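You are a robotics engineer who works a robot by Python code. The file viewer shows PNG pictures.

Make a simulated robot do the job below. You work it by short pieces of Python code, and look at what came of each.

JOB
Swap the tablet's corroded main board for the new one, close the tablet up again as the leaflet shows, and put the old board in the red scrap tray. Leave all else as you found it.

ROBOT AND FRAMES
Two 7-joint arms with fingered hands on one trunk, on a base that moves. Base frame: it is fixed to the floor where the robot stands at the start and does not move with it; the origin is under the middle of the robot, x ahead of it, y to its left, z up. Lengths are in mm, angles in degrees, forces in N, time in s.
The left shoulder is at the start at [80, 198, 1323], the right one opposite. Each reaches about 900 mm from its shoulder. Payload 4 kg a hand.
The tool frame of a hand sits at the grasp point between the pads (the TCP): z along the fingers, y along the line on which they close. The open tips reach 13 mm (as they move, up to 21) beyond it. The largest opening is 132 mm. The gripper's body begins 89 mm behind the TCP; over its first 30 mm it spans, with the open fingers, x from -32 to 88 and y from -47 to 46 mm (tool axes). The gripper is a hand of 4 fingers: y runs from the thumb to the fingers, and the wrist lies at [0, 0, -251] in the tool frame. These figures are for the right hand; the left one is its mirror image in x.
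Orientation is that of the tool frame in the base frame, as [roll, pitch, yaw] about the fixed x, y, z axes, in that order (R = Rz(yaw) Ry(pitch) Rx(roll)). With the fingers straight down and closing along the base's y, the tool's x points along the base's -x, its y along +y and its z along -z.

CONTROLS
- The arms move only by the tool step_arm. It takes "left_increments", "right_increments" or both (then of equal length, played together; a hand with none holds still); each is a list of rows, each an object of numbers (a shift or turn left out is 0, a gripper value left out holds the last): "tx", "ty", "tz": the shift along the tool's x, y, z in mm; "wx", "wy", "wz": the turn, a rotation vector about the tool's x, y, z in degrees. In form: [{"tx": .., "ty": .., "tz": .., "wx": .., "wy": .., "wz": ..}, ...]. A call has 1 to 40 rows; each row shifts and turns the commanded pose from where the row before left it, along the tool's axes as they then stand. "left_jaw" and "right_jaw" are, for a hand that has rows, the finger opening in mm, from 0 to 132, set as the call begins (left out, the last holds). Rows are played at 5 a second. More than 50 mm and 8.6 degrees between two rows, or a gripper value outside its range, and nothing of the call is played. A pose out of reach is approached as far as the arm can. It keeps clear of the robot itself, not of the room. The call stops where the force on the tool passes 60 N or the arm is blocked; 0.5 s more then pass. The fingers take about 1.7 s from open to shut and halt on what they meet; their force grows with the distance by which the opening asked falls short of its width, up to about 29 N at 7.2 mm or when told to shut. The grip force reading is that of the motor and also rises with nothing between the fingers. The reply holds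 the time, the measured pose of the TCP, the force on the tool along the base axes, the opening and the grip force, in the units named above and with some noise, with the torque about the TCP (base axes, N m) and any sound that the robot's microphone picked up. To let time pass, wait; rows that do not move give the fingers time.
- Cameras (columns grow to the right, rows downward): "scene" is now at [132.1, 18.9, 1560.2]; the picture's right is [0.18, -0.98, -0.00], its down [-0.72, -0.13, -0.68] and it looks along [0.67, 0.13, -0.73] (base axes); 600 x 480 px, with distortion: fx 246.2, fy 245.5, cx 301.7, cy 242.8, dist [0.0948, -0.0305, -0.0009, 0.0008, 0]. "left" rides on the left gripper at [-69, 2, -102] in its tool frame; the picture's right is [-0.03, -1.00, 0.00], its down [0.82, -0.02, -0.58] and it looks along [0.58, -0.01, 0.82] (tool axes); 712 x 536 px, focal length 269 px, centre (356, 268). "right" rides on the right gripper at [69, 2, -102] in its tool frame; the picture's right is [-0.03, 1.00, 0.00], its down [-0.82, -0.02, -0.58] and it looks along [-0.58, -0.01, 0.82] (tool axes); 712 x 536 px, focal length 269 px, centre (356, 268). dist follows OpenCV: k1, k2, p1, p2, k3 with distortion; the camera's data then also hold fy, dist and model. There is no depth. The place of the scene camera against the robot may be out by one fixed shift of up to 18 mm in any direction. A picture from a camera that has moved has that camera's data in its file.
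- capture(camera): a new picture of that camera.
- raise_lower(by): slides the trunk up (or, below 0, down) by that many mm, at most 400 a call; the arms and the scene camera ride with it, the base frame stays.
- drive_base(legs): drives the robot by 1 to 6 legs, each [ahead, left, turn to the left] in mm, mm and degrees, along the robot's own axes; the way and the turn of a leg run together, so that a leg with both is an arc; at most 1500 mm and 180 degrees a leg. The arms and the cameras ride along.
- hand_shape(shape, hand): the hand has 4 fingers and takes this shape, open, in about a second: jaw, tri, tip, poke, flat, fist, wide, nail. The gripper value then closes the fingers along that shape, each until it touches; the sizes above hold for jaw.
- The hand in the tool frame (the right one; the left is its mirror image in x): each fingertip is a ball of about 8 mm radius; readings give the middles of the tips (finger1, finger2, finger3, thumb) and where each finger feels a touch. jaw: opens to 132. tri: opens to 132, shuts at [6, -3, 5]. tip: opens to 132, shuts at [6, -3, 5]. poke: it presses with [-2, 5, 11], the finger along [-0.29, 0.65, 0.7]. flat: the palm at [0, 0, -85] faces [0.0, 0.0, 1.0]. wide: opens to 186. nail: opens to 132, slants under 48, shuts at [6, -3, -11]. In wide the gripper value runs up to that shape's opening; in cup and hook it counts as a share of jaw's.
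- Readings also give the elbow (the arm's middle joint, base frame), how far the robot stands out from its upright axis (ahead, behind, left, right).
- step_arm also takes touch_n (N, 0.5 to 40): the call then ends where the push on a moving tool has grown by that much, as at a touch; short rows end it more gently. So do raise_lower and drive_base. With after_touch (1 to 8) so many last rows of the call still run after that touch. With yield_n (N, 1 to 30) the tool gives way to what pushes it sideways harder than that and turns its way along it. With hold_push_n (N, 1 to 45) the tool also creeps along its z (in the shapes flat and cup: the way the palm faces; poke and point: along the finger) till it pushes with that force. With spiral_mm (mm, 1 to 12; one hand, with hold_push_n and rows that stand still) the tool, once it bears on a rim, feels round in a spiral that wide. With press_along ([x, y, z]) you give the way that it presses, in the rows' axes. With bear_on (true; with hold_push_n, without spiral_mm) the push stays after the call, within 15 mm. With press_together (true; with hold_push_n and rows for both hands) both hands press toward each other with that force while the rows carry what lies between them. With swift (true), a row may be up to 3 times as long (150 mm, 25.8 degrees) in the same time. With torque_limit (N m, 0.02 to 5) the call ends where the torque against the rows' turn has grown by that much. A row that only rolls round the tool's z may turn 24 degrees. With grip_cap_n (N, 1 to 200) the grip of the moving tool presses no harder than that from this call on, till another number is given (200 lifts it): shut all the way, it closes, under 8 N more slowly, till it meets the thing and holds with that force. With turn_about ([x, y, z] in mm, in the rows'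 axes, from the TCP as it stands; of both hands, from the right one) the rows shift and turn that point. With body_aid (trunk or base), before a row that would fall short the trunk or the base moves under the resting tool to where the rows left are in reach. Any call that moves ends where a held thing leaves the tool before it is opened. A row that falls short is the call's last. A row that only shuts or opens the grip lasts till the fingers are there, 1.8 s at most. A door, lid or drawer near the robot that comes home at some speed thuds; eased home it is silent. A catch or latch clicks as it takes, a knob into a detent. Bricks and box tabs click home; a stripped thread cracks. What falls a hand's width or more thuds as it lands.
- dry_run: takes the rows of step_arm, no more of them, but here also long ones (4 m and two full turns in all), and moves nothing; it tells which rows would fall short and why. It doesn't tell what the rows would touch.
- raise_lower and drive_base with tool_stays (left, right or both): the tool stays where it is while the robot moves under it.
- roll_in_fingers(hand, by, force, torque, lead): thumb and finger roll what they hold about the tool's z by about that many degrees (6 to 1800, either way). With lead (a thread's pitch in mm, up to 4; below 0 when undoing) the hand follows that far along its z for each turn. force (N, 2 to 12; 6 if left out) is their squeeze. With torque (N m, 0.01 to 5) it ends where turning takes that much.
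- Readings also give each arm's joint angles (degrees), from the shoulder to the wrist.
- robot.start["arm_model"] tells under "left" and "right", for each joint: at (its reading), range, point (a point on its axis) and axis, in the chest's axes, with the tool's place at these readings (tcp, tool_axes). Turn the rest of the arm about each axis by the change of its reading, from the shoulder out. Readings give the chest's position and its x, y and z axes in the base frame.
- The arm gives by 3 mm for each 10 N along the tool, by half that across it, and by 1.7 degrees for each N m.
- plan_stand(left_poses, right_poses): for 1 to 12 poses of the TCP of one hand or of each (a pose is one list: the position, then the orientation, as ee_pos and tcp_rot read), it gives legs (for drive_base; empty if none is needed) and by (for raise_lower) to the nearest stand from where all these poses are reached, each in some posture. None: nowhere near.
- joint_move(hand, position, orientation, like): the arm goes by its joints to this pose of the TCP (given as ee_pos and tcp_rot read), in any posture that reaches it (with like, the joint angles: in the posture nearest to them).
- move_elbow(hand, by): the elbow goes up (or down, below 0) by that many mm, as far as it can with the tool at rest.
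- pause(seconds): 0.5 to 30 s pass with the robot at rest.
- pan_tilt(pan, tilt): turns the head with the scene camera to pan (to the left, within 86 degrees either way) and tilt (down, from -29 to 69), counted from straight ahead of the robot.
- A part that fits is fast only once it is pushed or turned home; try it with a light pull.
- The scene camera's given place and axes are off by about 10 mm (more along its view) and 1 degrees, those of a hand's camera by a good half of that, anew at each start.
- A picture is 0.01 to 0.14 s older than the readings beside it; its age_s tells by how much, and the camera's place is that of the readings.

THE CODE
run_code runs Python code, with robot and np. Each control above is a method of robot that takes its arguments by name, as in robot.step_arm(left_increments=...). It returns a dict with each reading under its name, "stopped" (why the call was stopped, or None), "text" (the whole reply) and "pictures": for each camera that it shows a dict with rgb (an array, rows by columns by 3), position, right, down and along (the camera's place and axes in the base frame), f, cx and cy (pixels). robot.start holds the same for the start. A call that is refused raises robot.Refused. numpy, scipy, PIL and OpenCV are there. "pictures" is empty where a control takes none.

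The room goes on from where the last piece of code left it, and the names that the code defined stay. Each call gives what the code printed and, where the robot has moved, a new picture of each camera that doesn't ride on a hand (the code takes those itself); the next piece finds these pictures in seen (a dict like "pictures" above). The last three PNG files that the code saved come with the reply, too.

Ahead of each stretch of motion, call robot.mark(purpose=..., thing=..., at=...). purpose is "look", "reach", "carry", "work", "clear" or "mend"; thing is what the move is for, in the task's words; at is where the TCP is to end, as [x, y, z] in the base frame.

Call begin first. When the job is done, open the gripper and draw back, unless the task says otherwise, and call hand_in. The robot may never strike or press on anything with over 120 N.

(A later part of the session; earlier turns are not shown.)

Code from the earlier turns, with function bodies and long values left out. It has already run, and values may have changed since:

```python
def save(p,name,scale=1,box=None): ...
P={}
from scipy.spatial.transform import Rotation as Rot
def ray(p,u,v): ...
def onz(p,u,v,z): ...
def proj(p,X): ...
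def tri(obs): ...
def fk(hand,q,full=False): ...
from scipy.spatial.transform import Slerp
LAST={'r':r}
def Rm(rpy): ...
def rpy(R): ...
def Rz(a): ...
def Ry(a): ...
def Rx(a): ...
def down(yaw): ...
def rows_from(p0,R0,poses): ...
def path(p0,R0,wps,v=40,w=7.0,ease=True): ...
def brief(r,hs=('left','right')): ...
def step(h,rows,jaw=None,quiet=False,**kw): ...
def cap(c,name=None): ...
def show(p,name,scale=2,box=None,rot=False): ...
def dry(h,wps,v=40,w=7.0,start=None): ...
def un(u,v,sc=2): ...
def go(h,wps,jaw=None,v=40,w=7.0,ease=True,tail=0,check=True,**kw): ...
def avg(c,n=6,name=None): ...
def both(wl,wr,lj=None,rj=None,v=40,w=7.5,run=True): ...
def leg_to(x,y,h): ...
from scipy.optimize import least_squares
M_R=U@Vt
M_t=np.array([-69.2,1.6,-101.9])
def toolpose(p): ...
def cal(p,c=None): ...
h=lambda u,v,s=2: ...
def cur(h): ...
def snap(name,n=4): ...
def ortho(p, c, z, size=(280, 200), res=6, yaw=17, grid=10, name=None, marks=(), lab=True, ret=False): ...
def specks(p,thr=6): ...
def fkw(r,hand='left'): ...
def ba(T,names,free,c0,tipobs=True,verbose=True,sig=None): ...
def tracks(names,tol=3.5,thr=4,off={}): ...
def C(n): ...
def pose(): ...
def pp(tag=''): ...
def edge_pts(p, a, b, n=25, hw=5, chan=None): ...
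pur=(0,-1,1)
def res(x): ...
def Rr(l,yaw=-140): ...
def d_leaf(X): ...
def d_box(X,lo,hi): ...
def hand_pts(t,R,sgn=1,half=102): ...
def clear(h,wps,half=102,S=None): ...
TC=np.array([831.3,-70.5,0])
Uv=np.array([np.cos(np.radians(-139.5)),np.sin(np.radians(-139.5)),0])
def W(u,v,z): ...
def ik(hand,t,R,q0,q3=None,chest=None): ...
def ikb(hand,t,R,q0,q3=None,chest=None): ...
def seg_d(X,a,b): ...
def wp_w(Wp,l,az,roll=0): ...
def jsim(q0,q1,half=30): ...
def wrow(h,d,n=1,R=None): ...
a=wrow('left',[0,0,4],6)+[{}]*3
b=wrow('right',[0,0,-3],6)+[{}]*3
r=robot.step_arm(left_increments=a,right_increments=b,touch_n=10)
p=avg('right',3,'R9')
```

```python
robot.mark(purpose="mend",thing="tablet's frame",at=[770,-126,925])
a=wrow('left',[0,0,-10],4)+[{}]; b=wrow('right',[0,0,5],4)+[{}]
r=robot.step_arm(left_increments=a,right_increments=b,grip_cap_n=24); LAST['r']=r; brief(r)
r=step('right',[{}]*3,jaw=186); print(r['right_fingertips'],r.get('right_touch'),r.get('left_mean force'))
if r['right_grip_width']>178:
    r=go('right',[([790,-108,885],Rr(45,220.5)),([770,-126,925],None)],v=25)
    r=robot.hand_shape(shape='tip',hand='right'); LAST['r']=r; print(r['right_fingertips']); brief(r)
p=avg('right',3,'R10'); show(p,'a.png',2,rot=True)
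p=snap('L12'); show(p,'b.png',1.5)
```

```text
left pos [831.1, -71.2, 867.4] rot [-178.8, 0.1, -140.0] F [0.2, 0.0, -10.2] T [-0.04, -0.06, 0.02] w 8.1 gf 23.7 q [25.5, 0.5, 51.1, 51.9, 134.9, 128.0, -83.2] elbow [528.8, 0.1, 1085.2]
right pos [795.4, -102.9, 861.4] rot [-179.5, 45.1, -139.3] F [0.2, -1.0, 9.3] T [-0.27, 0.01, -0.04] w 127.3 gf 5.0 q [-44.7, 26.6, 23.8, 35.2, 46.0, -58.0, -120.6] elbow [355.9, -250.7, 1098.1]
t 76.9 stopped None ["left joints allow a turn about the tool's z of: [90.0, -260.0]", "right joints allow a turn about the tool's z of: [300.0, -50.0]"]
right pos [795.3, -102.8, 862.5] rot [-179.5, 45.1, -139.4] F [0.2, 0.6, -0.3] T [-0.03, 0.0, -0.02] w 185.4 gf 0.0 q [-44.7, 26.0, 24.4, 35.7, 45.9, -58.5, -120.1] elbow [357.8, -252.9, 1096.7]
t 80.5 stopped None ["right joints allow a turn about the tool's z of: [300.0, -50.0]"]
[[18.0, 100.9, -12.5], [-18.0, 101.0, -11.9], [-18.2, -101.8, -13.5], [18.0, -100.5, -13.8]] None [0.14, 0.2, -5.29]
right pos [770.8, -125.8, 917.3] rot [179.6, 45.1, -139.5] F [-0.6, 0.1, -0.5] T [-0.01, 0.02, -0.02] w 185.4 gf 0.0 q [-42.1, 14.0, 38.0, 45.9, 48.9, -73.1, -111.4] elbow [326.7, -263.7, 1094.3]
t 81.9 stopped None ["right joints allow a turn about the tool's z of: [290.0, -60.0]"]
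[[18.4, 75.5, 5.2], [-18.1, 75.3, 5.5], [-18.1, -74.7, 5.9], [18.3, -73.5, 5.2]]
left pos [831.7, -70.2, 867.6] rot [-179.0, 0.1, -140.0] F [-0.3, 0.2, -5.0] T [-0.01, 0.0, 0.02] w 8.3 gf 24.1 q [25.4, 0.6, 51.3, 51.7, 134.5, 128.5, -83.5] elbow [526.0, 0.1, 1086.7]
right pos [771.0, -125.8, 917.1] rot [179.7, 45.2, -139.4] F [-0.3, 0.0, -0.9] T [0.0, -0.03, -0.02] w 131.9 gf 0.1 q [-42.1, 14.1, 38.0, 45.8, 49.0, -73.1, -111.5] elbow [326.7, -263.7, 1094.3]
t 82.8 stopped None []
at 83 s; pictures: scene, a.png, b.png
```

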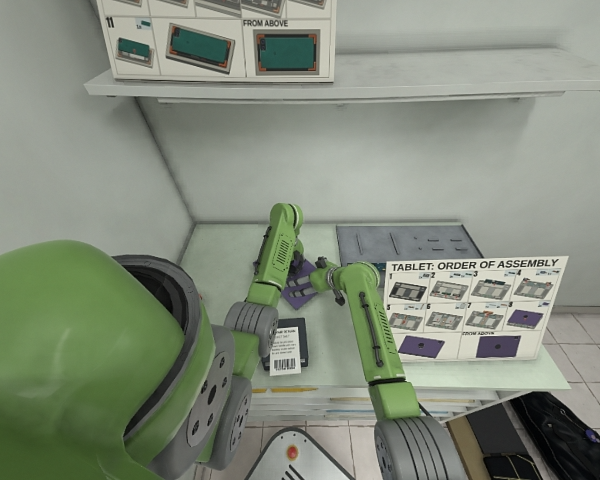

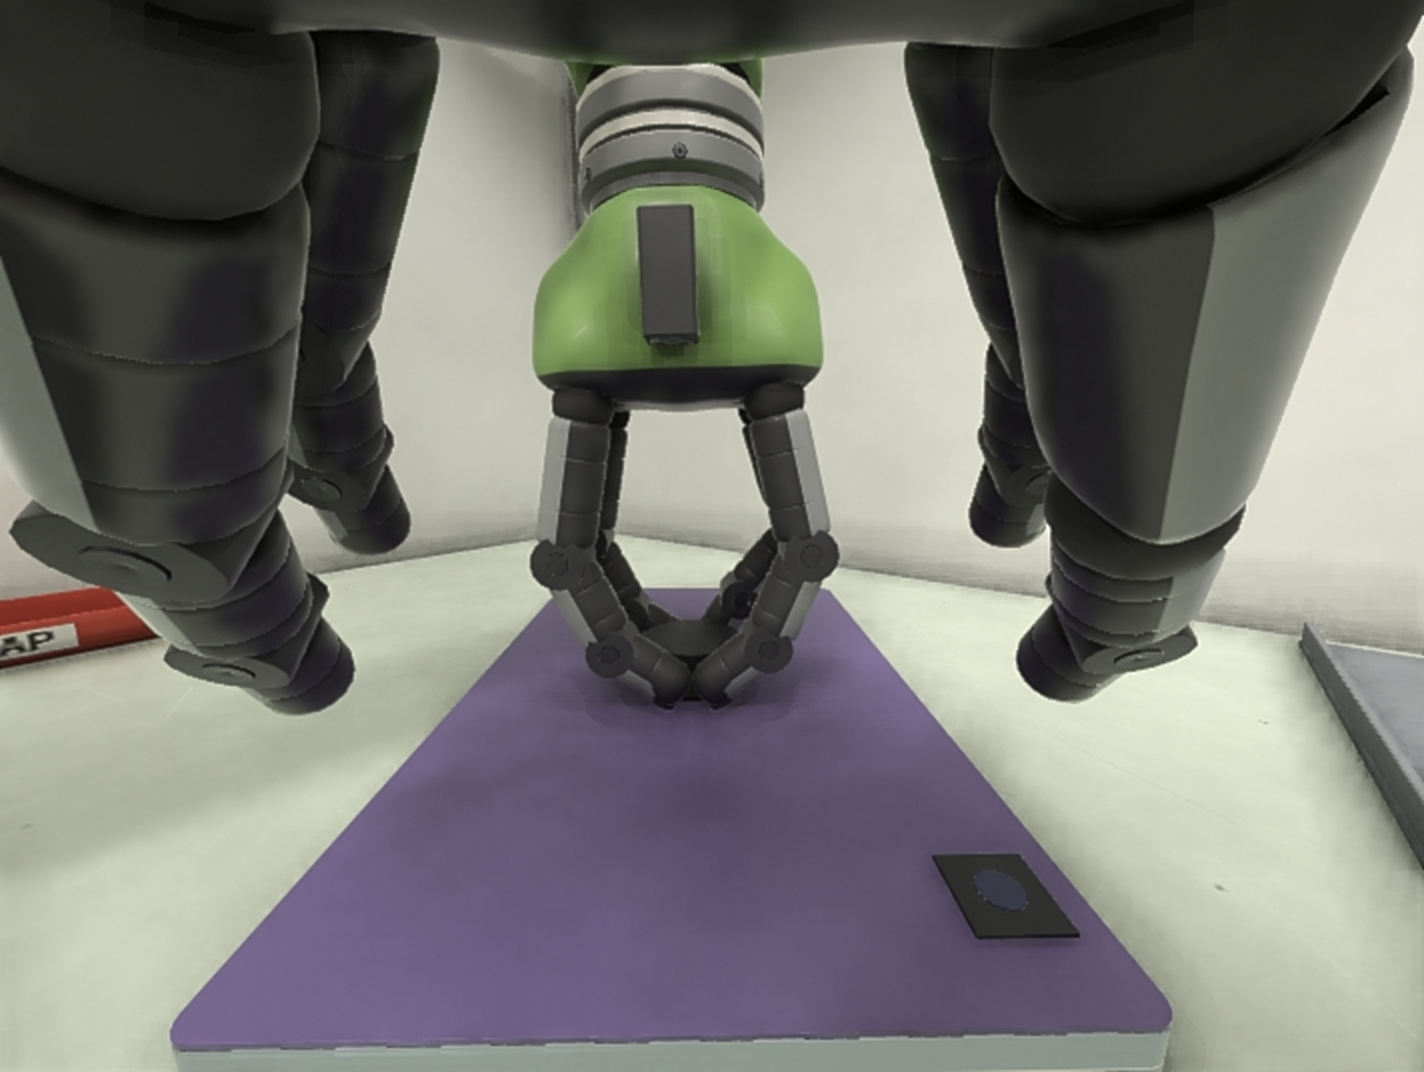

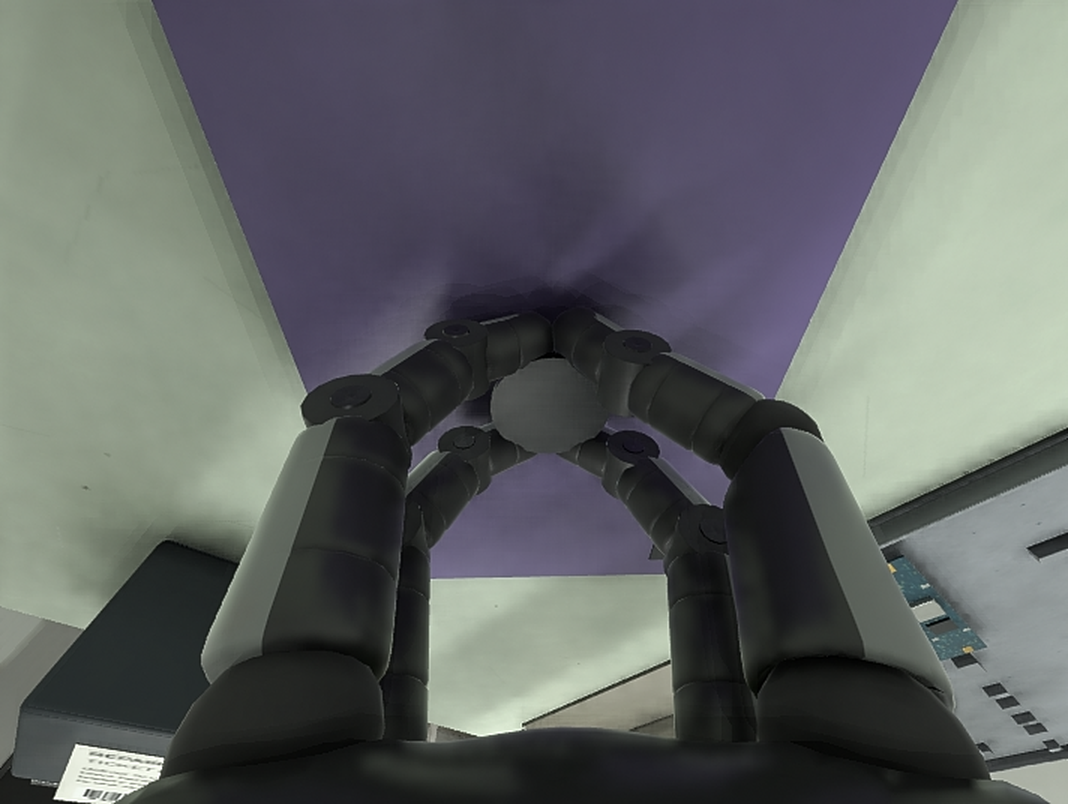

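```python
import re
def cmd(h):
    t=robot.dry_run(**{h+'_increments':[{}]})['text']
    m=re.search(h+r' fingertips at the last pose.*?: (\[\[.*?\]\])',t); X=np.array(eval(m.group(1)))
    R=cur(h)[1]; return X.mean(0)-R@np.array(LAST['r'][h+'_fingertips']).mean(0)
print(cmd('left'),cur('left')[0],cmd('right'),cur('right')[0])
def coverfit(n,segs,CW=160.9,CL=243.4,knob=(733,542),kh=19):
    q=C(n); t,R=toolpose(P[n]); es=[edge_pts(q,h(*a),h(*b),chan=pur) for a,b in segs]
    def res(x):
        Rr_=R@Rot.from_rotvec(np.radians(x[3:6])).as_matrix(); c=t+R@x[:3]; out=[]
        for e,ax,val in zip(es,(1,1,0),(CW/2,-CW/2,CL/2)):
            for uv in e:
                o,d=ray(q,*uv); X=o+d*((c-o)@Rr_[:,2])/(d@Rr_[:,2]); out.append((X-c)@Rr_[:,ax]-val)
        o,d=ray(q,*h(*knob)); k=c-Rr_[:,2]*kh; out+=list(5*np.cross(k-o,d))
        return np.array(out)
    so=least_squares(res,[0,0,17,0,0,0]); print(so.x,np.abs(so.fun).max()); return so.x
x=coverfit('L12',[((208,10),(404,510)),((1272,10),(1042,520)),((585,771),(880,766))],knob=(731,541))
Rin=Rot.from_rotvec(np.radians(x[3:6])).as_matrix()
Rt=down(-94.5)@Rin.T; print(rpy(Rt))
robot.mark(purpose="mend",thing="tablet",at=[831,-36,863])
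go('left',[([831,-58,874],Slerp([0,1],Rot.from_matrix([cur('left')[1],Rt]))(0.4).as_matrix()),([831,-36,868],Rt)],v=15,w=5); pp()
r=step('left',wrow('left',[0,0,-7],9),touch_n=5); pp(); print(cmd('left'))
p=avg('right',3,'R11'); show(p,'a.png',2,rot=True)
p=snap('L13')
```

```text
[829.7  -70.29 867.61] [831.24 -69.08 867.27] [ 769.57 -125.47  918.18] [ 771.  -125.8  917.1]
[-2.76  0.22 12.01 -1.9  -0.79 -0.61] 0.9279237491131553
[-178.1    -0.78  -95.12]
left pos [828.4, -38.7, 869.0] rot [-178.2, -1.0, -95.0] F [0.8, -0.8, -4.4] T [-0.02, 0.01, -0.03] w 8.0 gf 24.0 q [29.4, -0.4, 46.7, 59.9, 132.9, 131.3, -44.3] elbow [515.8, 9.7, 1073.2]
t 85.5 stopped None ["left joints allow a turn about the tool's z of: [140.0, -220.0]"]
 pose [828.56 -35.67 868.58] [  1.81  -0.8  -94.99]
left pos [830.8, -37.6, 863.6] rot [-177.9, -0.8, -95.0] F [0.4, -0.9, -0.7] T [0.02, -0.17, 0.01] w 8.3 gf 24.4 q [29.5, 0.1, 45.6, 59.9, 133.8, 129.9, -43.5] elbow [517.6, 9.6, 1069.4]
t 87.5 stopped None ["left joints allow a turn about the tool's z of: [140.0, -220.0]"]
 pose [830.17 -37.11 862.41] [  2.07  -0.81 -95.11]
[829.74 -38.12 860.97]
at 88 s; pictures: scene, a.png
```

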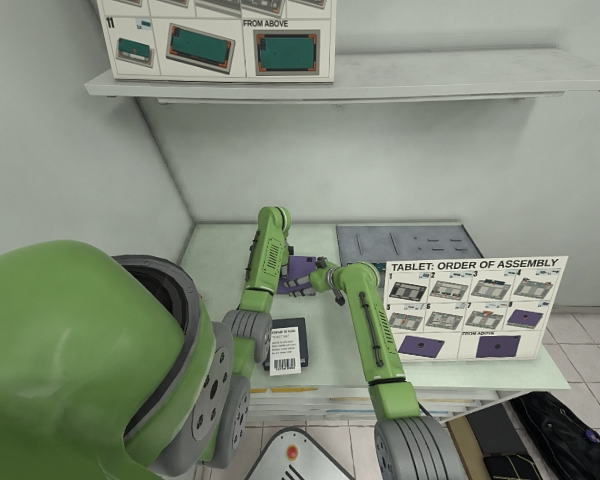

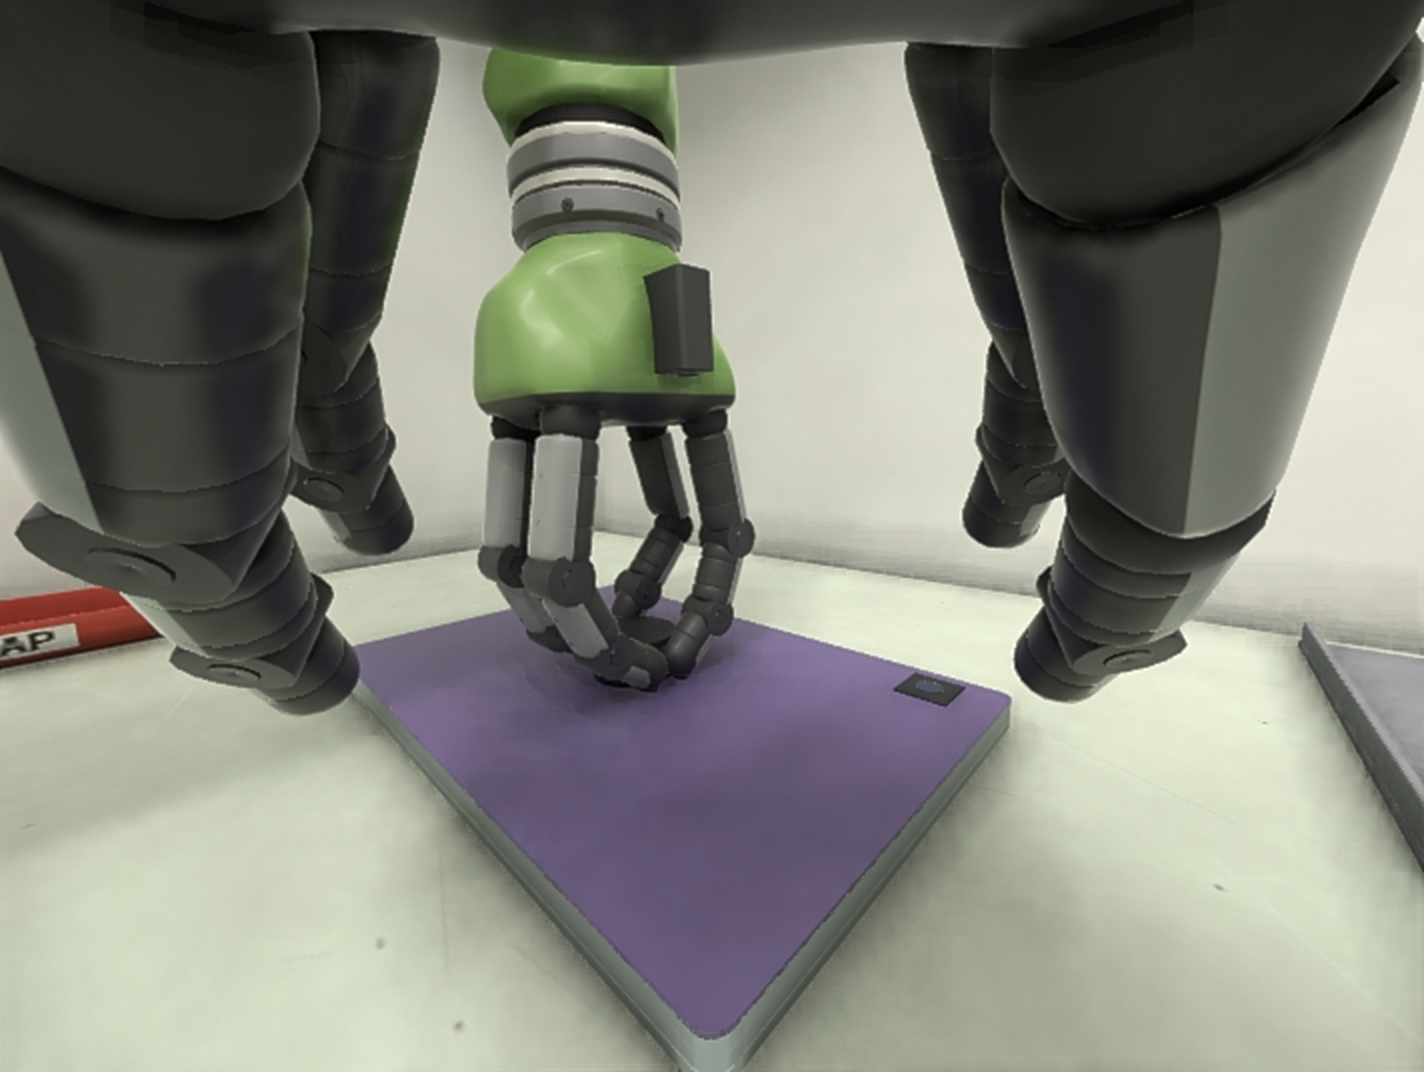

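```python
# right camera mount from its fingertips
MR_R=np.diag([-1,1,1])@M_R@np.diag([-1,1,1]); MR_t=M_t*[-1,1,1]
p=P['R11']; t,R=cur('right'); Rc=np.array([p['right'],p['down'],p['along']]).T; print((R.T@Rc).round(3),R.T@(p['position']-t)); print(MR_R.round(3))
MR_R=np.array([[-0.0259,0.9997,0.0],[-0.8156,-0.0211,-0.5782],[-0.5780,-0.0150,0.8159]]).T
U_,_,Vt=np.linalg.svd(MR_R); MR_R=U_@Vt
def toolposeR(p):
    Rc=np.array([p['right'],p['down'],p['along']],float).T; U,_,Vt=np.linalg.svd(Rc); R=U@Vt@MR_R.T; return np.array(p['position'],float)-R@MR_t,R
CALR=np.zeros(6)
def calR(p,c=None):
    c=CALR if c is None else c
    t,R=toolposeR(p); Rc=R@MR_R@Rot.from_rotvec(np.radians(c[3:6])).as_matrix()
    return dict(rgb=p['rgb'],position=t+R@(MR_t+c[:3]),right=Rc[:,0],down=Rc[:,1],along=Rc[:,2],f=p['f'],cx=355.5,cy=267.5)
tR=np.array([[18,74.3,5],[-18,74.3,5],[-18,-74.3,5],[18,-74.3,5.]]); oR=np.array([un(312,675),un(376,522),un(1001,515),un(1061,663)])
t,R=toolposeR(p)
so=least_squares(lambda c:np.r_[(proj(calR(p,c),[t+R@k for k in tR])-oR).ravel(),c[:3]/6,c[3:]/0.5],np.zeros(6)); CALR=so.x; print(CALR,so.fun[:8])
q=calR(p); 
A1,A2=onz(q,*un(380,682),851.5),onz(q,*un(672,1005),851.5); B1,B2=onz(q,*un(1000,705),851.5),onz(q,*un(745,1010),851.5)
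k=np.linalg.solve(np.array([(A2-A1)[:2],(B1-B2)[:2]]).T,(B1-A1)[:2]); cor=A1+k[0]*(A2-A1); print('corner',cor,np.degrees(np.arctan2(*(A2-A1)[1::-1])),np.degrees(np.arctan2(*(B1-B2)[1::-1])))
```

```text
[[-0.03 -0.82 -0.58]
 [ 1.   -0.02 -0.01]
 [-0.   -0.58  0.82]] [  67.76    2.96 -102.57]
[[-0.03 -0.82 -0.58]
 [ 1.   -0.02 -0.01]
 [ 0.   -0.58  0.82]]
[-10.91  -4.42   4.39   0.21  -0.02  -0.48] [-0.15  1.05  0.68 -1.52 -0.51 -1.13 -0.05  1.24]
corner [ 741.67 -153.01  851.5 ] -95.39134917747998 -3.380197957755439
at 88 s; pictures: none, as the robot has not moved
```

```python
robot.mark(purpose="work",thing="tablet's frame",at=[792.4,-108.5,864])
r=go('right',[([788,-112,885],Rr(45,220.5)),([792.4,-108.5,869],None)],v=18)
r=go('right',[([792.4,-108.5,863.8],Rr(45,220.5))],v=2.5,touch_n=3,check=False); print(r['right_fingertips'],r.get('right_touch'),cmd('right'))
p=avg('right',3,'R12'); show(p,'a.png',2,rot=True)
if r['stopped'] is None:
    r=step('right',[{}]*6,jaw=108); print(r['right_fingertips'],r.get('right_touch'),r['right_mean force'],r.get('left_mean force')); brief(r,('left',))
    p=avg('right',3,'R13'); show(p,'b.png',2,rot=True)
```

```text
right pos [790.5, -108.4, 869.3] rot [179.9, 44.5, -139.6] F [-0.2, -0.3, -0.5] T [0.04, 0.01, 0.03] w 131.9 gf 0.1 q [-44.1, 24.2, 26.6, 37.2, 46.4, -61.7, -118.3] elbow [348.1, -258.0, 1097.3]
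t 89.0 stopped None ["right joints allow a turn about the tool's z of: [300.0, -50.0]"]
right pos [792.3, -106.9, 864.9] rot [179.7, 45.1, -139.6] F [1.2, 0.3, 0.6] T [-0.01, -0.01, 0.05] w 131.9 gf 0.1 q [-43.9, 25.2, 25.0, 36.5, 47.1, -59.9, -120.2] elbow [355.1, -255.4, 1096.1]
t 90.4 stopped None ["right joints allow a turn about the tool's z of: [300.0, -50.0]"]
[[17.8, 73.3, 5.0], [-17.8, 74.4, 5.1], [-17.3, -73.3, 5.1], [18.3, -73.5, 5.2]] [None, None, None, [22.9, -77.9, 10.8]] [ 793.05 -108.17  864.03]
right pos [793.1, -109.4, 865.1] rot [179.7, 45.0, -139.7] F [-2.0, -1.1, 2.6] T [0.0, 0.07, 0.04] w 119.1 gf 5.1 q [-43.9, 25.3, 25.1, 36.4, 47.1, -60.2, -120.0] elbow [355.1, -255.4, 1096.1]
t 91.8 stopped None ["right joints allow a turn about the tool's z of: [300.0, -50.0]"]
[[17.5, 68.0, 6.6], [-17.1, 57.2, 7.6], [-18.2, -57.5, 7.9], [18.5, -69.0, 4.7]] [[18.2, 68.1, 9.8], None, None, [16.5, -67.4, 8.9]] [-1.4, -1.56, 1.75] [2.2, 0.31, -0.24]
left pos [830.4, -37.2, 863.6] rot [-177.9, -0.8, -95.0] F [1.7, 1.5, 0.2] T [0.07, -0.14, -0.01] w 8.3 gf 23.9 q [29.5, 0.2, 45.5, 59.9, 133.8, 129.8, -43.5] elbow [517.6, 9.6, 1069.4]
t 91.8 stopped None ["right joints allow a turn about the tool's z of: [300.0, -50.0]"]
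at 92 s; pictures: scene, a.png, b.png
```

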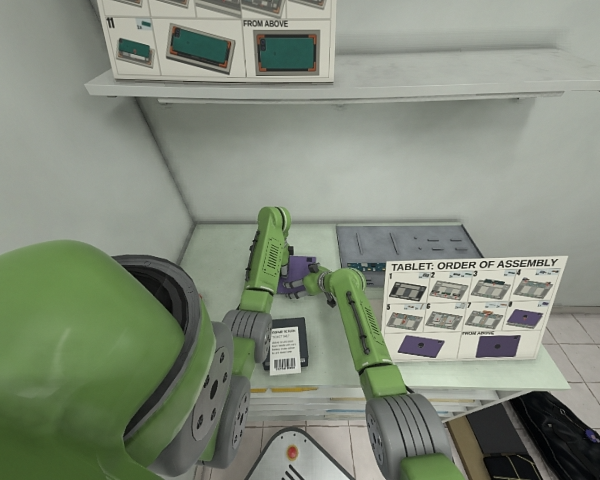

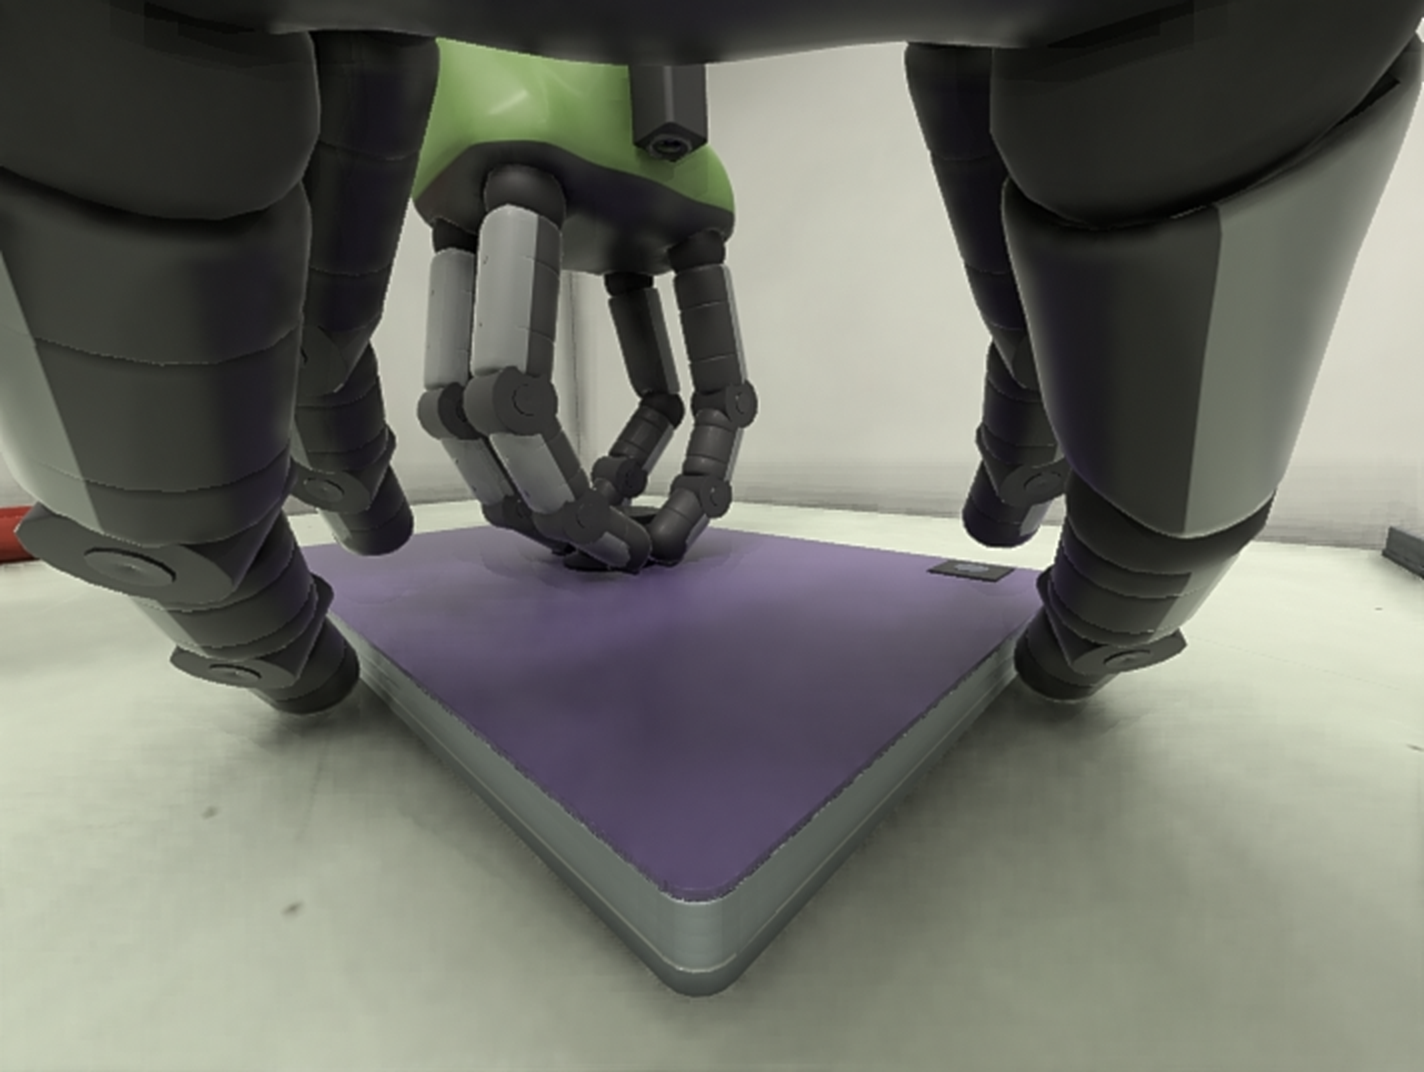

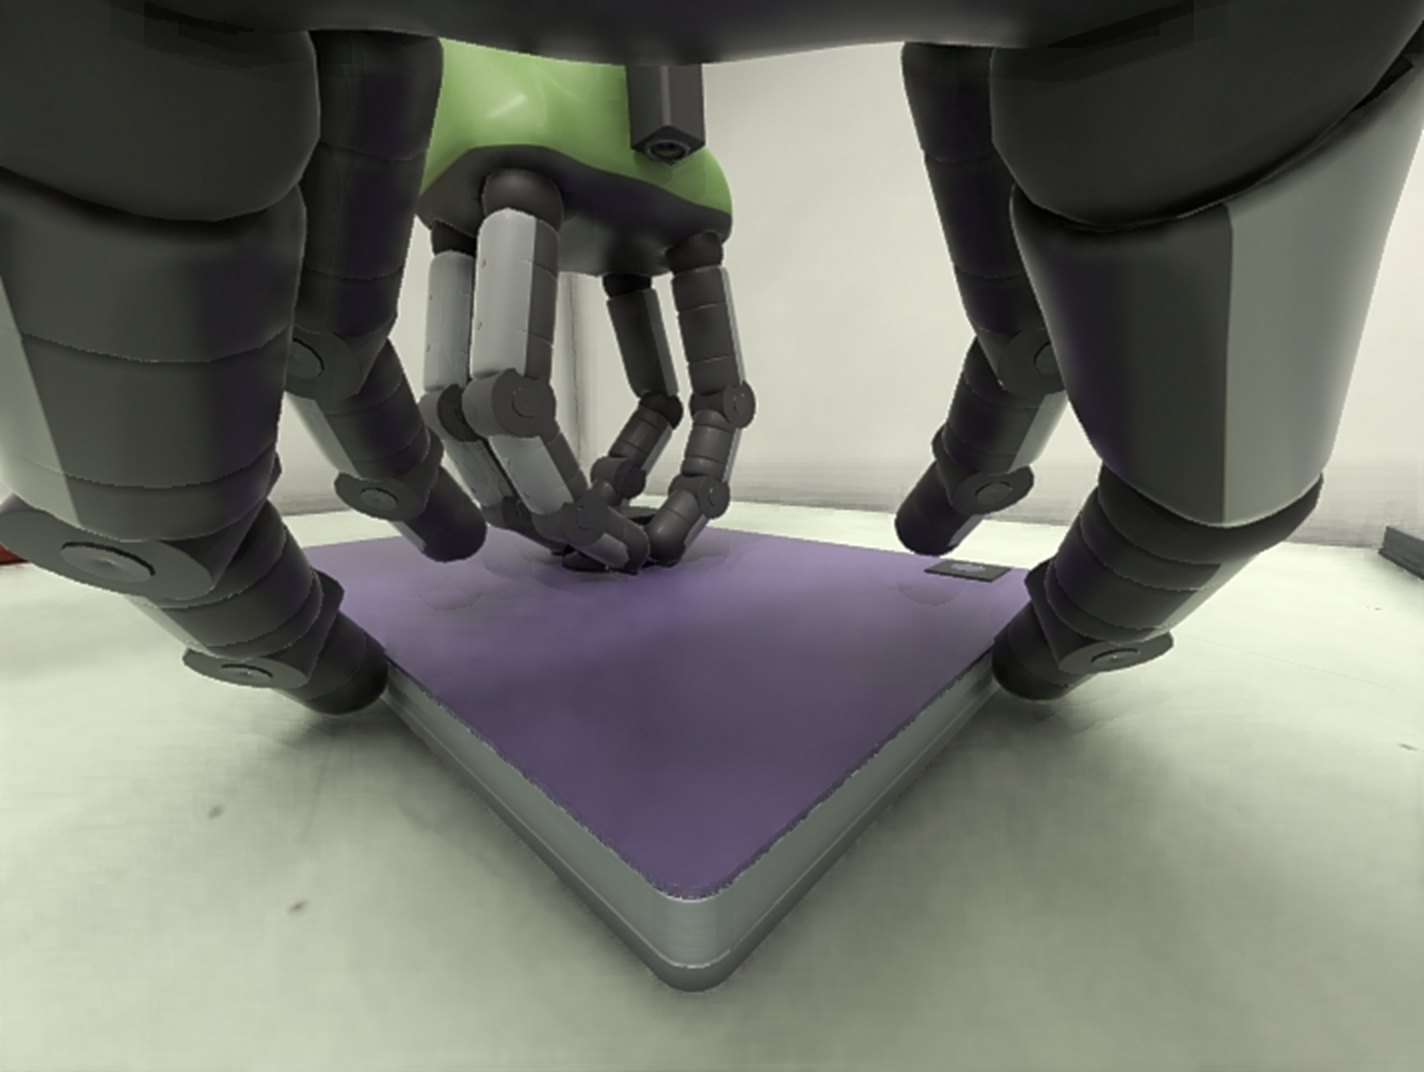

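```python
robot.mark(purpose="work",thing="tablet's back cover",at=[830,-37,872])
dI=np.array([0.76,0.65,0])
b=wrow('right',dI*4,3)+wrow('right',[0,0,-1.5],8)+[{}]*2
a=[{}]*2+wrow('left',[0,0,10],9)+[{}]*2
r=robot.step_arm(left_increments=a,right_increments=b,touch_n=25); LAST['r']=r; brief(r); print(r.get('left_mean force'),r.get('right_mean force'),r['left_fingertips']); print(r['right_fingertips'],r.get('right_touch'))
p=avg('right',3,'R14'); show(p,'a.png',2,rot=True)
```

```text
left pos [830.8, -36.5, 869.2] rot [-177.9, -0.1, -94.7] F [4.3, 4.3, -9.1] T [0.37, -0.28, 0.15] w 7.2 gf 24.3 q [29.2, -0.1, 46.7, 59.8, 132.1, 131.1, -44.0] elbow [518.1, 13.4, 1071.3]
right pos [794.2, -107.7, 864.8] rot [179.8, 44.9, -139.6] F [-5.0, -4.4, 6.1] T [-0.04, 0.16, 0.07] w 118.6 gf 4.8 q [-44.0, 26.1, 24.6, 35.8, 46.9, -59.9, -120.2] elbow [358.2, -255.6, 1097.1]
t 94.6 stopped None ["left joints allow a turn about the tool's z of: [140.0, -220.0]", "right joints allow a turn about the tool's z of: [300.0, -50.0]"]
[4.36, 3.58, -8.77] [-5.01, -4.27, 6.37] [[-17.5, 6.0, 1.6], [18.5, 6.1, 2.9], [17.7, -8.8, 2.8], [-20.9, -5.2, 2.1]]
[[17.9, 69.1, 5.5], [-17.1, 57.2, 7.6], [-18.2, -57.5, 7.9], [18.4, -68.5, 5.2]] [[17.6, 67.0, 9.6], None, None, [16.8, -66.5, 8.4]]
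at 95 s; pictures: scene, a.png
```

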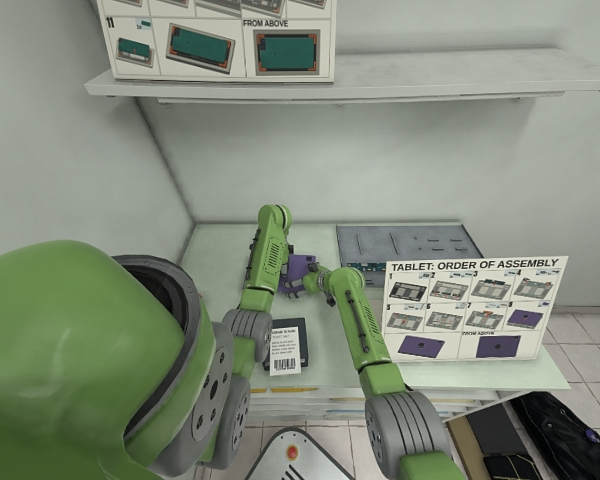

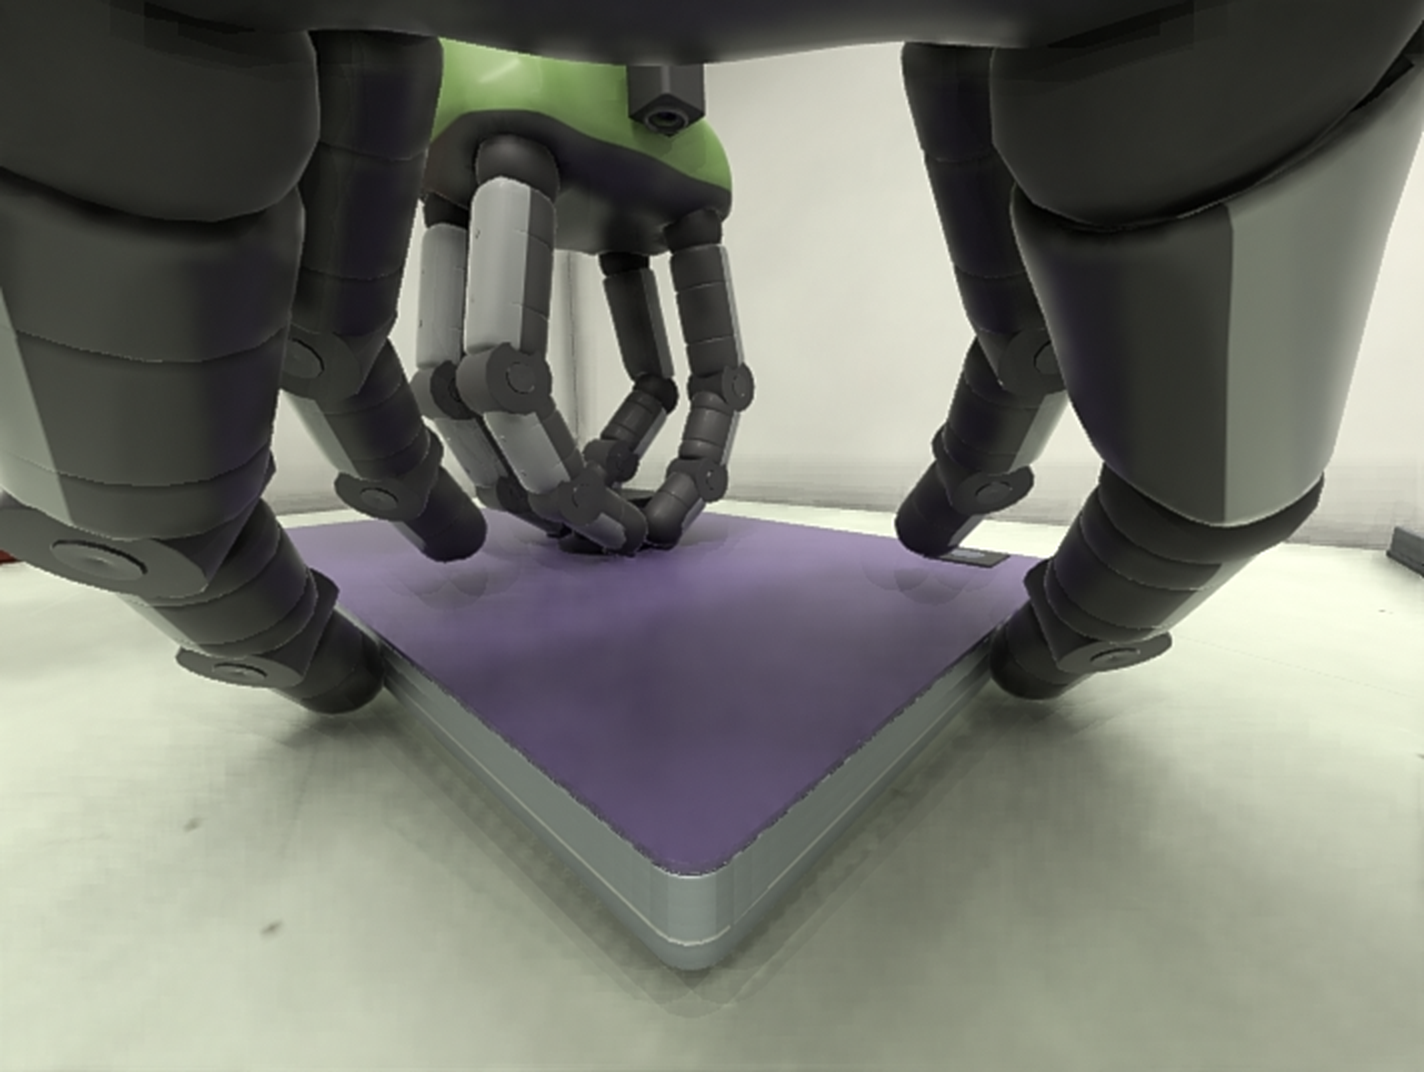

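```python
a=wrow('left',[0,0,-7],3)+[{}]*5; b=[{}]*2+wrow('right',dI*7+[0,0,1.5],4)+[{}]*2
r=robot.step_arm(left_increments=a,right_increments=b,right_jaw=96); LAST['r']=r; brief(r); print(r.get('left_mean force'),r.get('right_mean force')); print(r['right_fingertips'],r.get('right_touch'))
p=avg('right',3,'R15'); show(p,'a.png',2,rot=True)
```

```text
left pos [830.8, -34.9, 867.4] rot [-177.9, -0.4, -94.7] F [9.4, 9.0, -4.3] T [0.06, -0.17, 0.14] w 7.3 gf 24.1 q [29.6, 0.2, 45.8, 59.9, 133.2, 130.1, -43.5] elbow [516.1, 10.5, 1072.7]
right pos [796.5, -104.5, 864.7] rot [-180.0, 44.4, -139.3] F [-12.3, -10.2, 7.5] T [-0.27, 0.24, 0.21] w 118.1 gf 5.0 q [-44.3, 27.7, 23.7, 34.6, 46.4, -59.9, -120.2] elbow [362.6, -253.7, 1105.1]
t 96.3 stopped None ["left joints allow a turn about the tool's z of: [140.0, -220.0]", "right joints allow a turn about the tool's z of: [300.0, -50.0]"]
[10.22, 8.2, -4.93] [-11.81, -10.32, 6.0]
[[17.9, 69.1, 5.5], [-17.1, 57.2, 7.6], [-18.2, -57.5, 7.9], [19.6, -68.9, 5.0]] [[17.9, 67.9, 8.7], None, None, [19.5, -67.9, 9.1]]
at 96 s; pictures: scene, a.png
```

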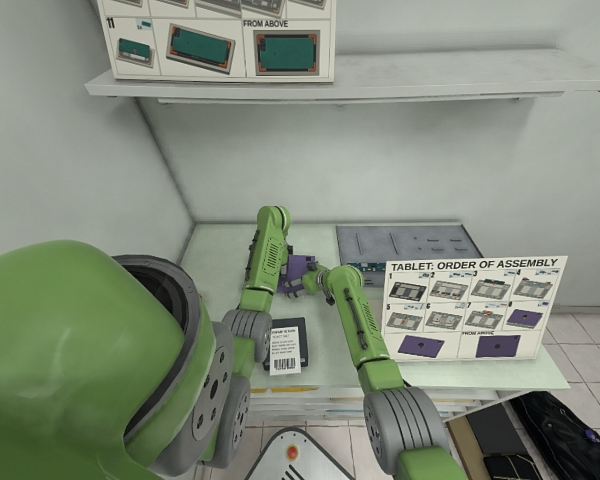

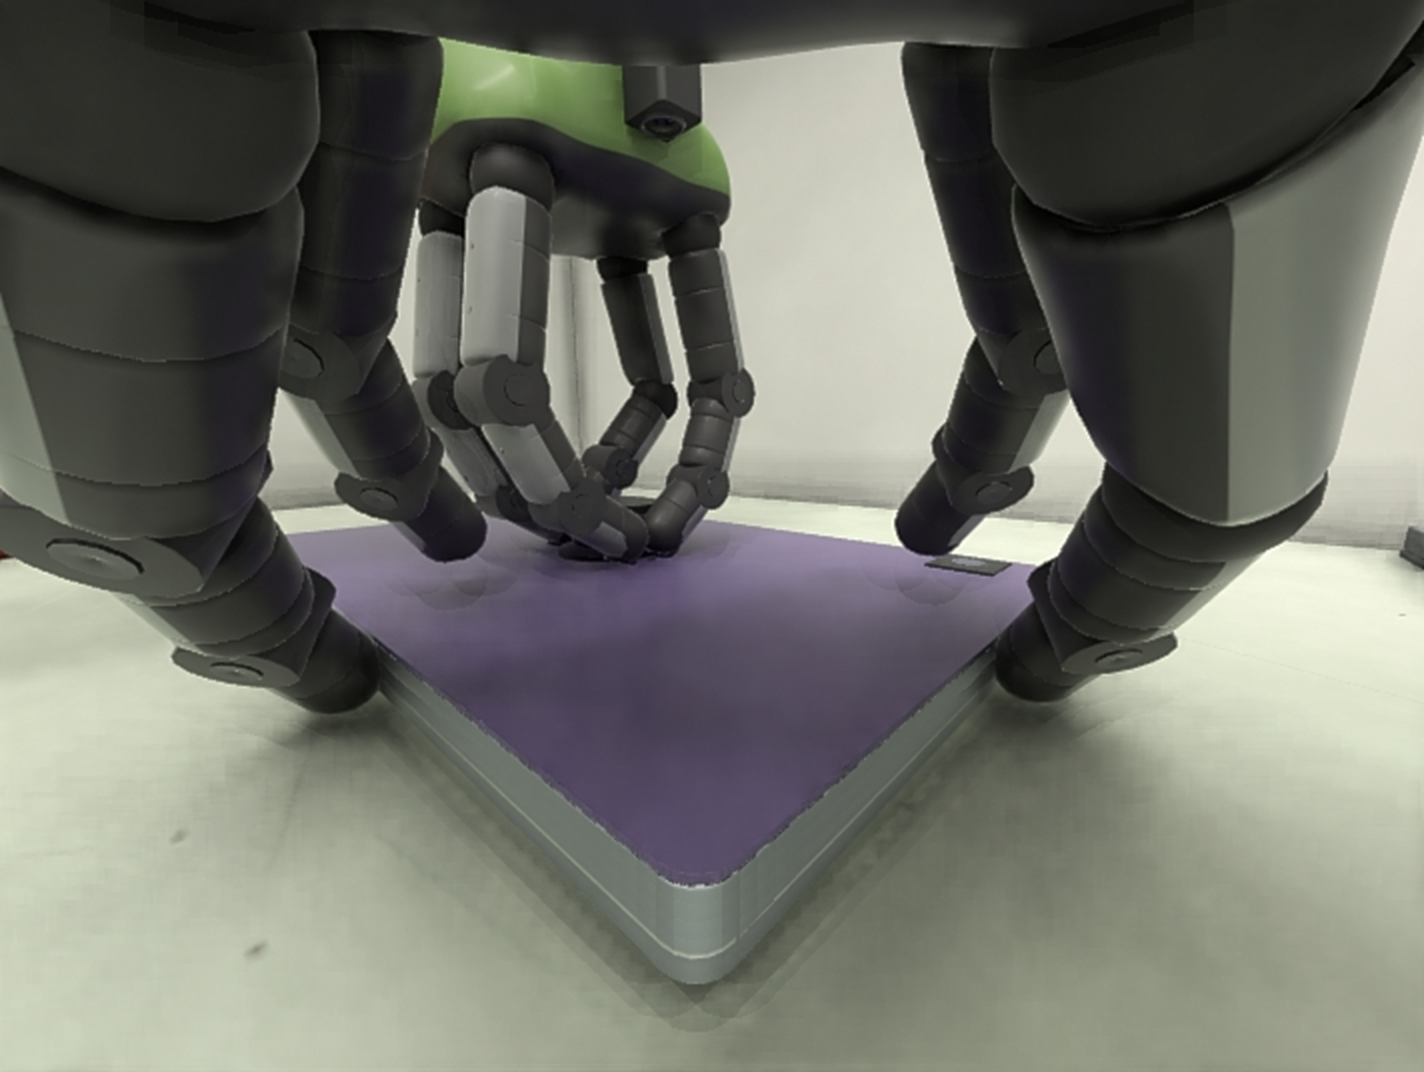

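```python
print(cmd('left'),cmd('right'))
a=wrow('left',[0,0,11],11)+[{}]*2; b=wrow('right',dI*3+[0,0,-3],11)+[{}]*2
r=robot.step_arm(left_increments=a,right_increments=b,touch_n=20); LAST['r']=r; brief(r); print(r.get('left_mean force'),r.get('right_mean force'),r['left_fingertips']); print(r['right_fingertips'],r.get('right_touch'))
p=avg('right',3,'R16'); show(p,'a.png',2,rot=True)
```

```text
[829.54 -37.81 864.16] [ 801.58 -100.94  864.28]
left pos [827.7, -35.4, 876.1] rot [-177.8, -0.7, -94.7] F [8.4, 5.7, -7.0] T [-0.08, -0.16, 0.27] w 7.3 gf 24.1 q [29.6, -0.4, 47.6, 60.0, 132.0, 132.5, -44.8] elbow [520.0, 12.1, 1072.8]
right pos [802.9, -101.3, 866.5] rot [179.6, 45.8, -139.5] F [-8.3, -7.2, 10.3] T [0.32, -0.23, 0.19] w 101.8 gf 14.8 q [-44.3, 29.3, 21.8, 33.8, 47.9, -57.7, -122.4] elbow [365.9, -257.6, 1103.2]
t 99.4 stopped None ["left joints allow a turn about the tool's z of: [130.0, -230.0]", "right joints allow a turn about the tool's z of: [300.0, -50.0]", 'heard: pop']
[7.71, 4.5, -6.55] [-8.11, -6.09, 9.93] [[-17.4, 5.2, 1.9], [18.0, 5.1, 1.9], [17.7, -9.6, 1.9], [-20.7, -5.5, 2.3]]
[[18.2, 61.3, 4.6], [-17.9, 51.8, 7.4], [-18.1, -45.2, 8.5], [18.8, -63.2, 5.0]] [[13.9, 60.9, -8.9], [-13.7, 55.1, 15.9], [-13.9, -48.0, 16.6], [16.4, -62.6, -3.8]]
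at 99 s; pictures: scene, a.png
```

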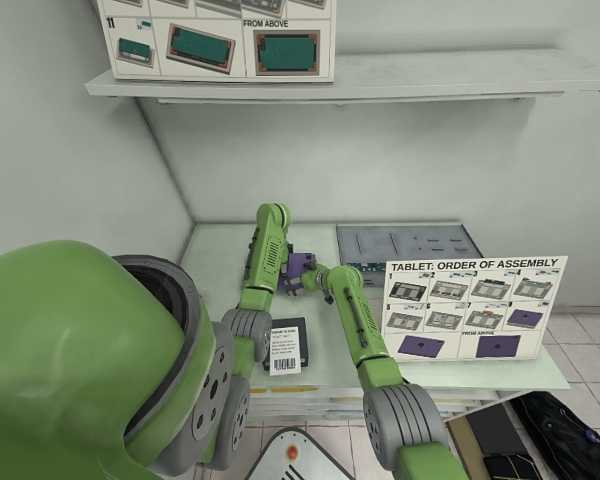

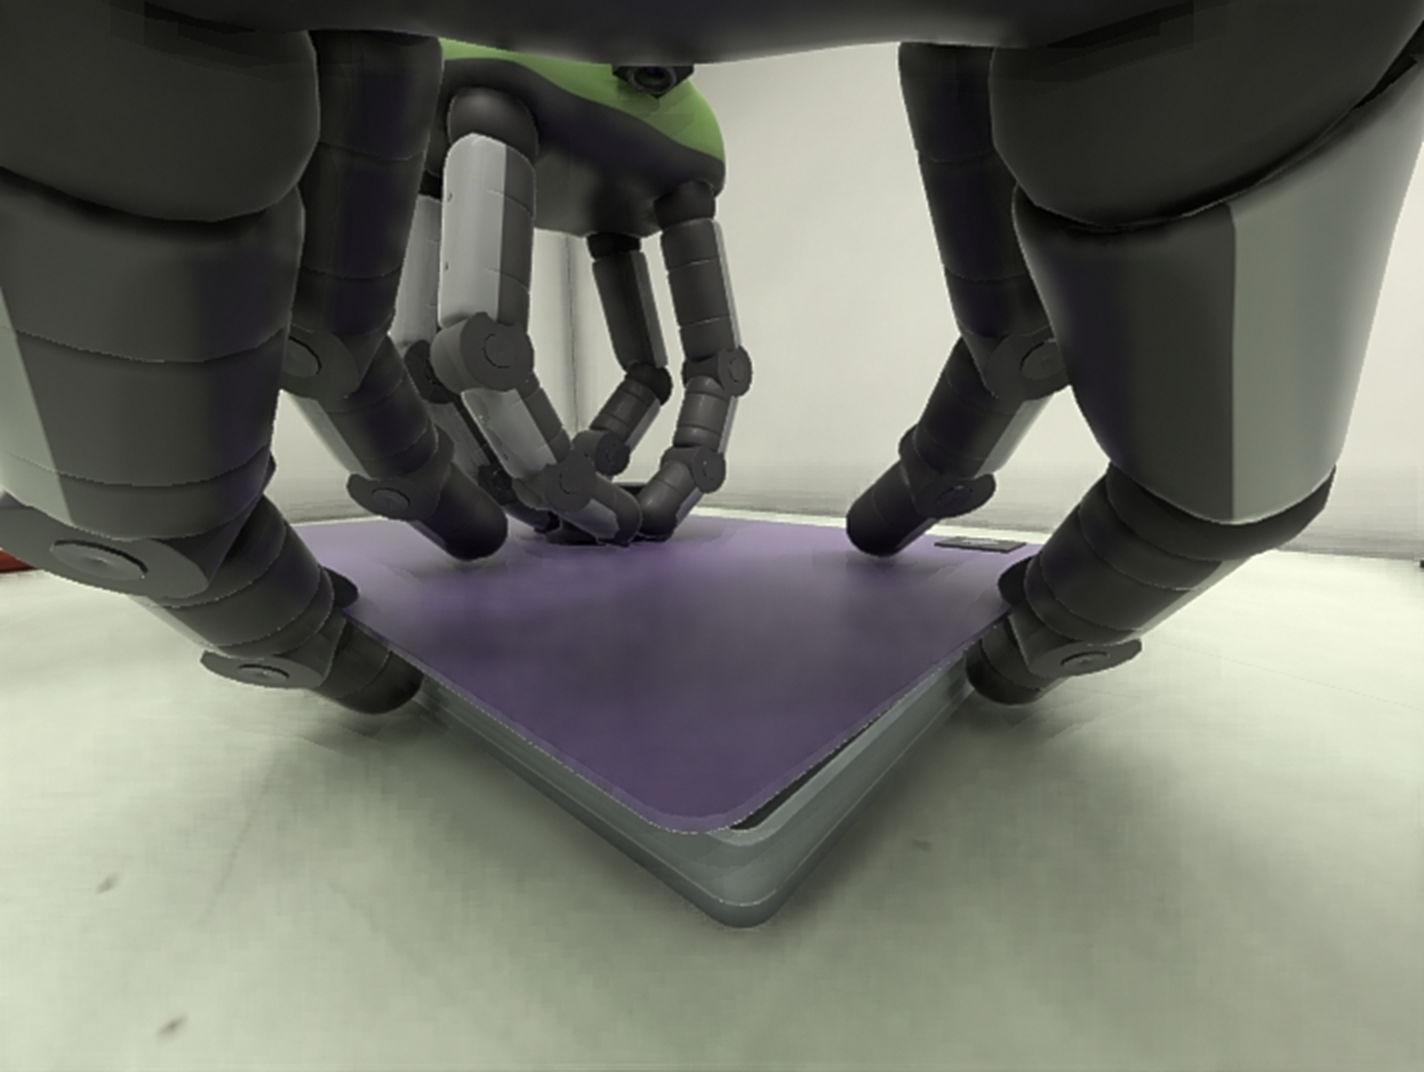

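```python
robot.mark(purpose="clear",thing="tablet's frame",at=[776,-123,872])
b=wrow('right',-dI*6+[0,0,4],2)+wrow('right',-dI*14+[0,0,4],3)+wrow('right',-dI*16+[0,0,3],3)
r=step('right',b,jaw=132); print(r['right_fingertips'],r.get('right_touch')); brief(r,('left',))
p=avg('right',3,'R17'); show(p,'a.png',2,rot=True)
p=snap('L14'); show(p,'b.png',1.5)
```

```text
right pos [775.5, -122.4, 873.7] rot [179.9, 45.0, -139.5] F [-0.1, -0.6, 0.8] T [0.02, -0.01, -0.03] w 130.1 gf 0.2 q [-42.6, 18.1, 30.3, 42.0, 47.9, -64.7, -117.8] elbow [332.5, -263.9, 1084.2]
t 101.6 stopped None ["right joints allow a turn about the tool's z of: [300.0, -50.0]"]
[[17.2, 73.7, 5.9], [-18.0, 74.2, 5.4], [-18.2, -74.0, 5.2], [18.1, -73.7, 4.4]] None
left pos [828.0, -38.0, 877.7] rot [-178.3, -0.9, -95.1] F [-0.1, 0.4, -0.6] T [-0.01, -0.02, 0.01] w 7.3 gf 24.4 q [29.4, -0.5, 48.1, 59.7, 131.6, 133.3, -45.6] elbow [518.5, 11.6, 1076.9]
t 101.6 stopped None ["right joints allow a turn about the tool's z of: [300.0, -50.0]"]
at 102 s; pictures: scene, a.png, b.png
```

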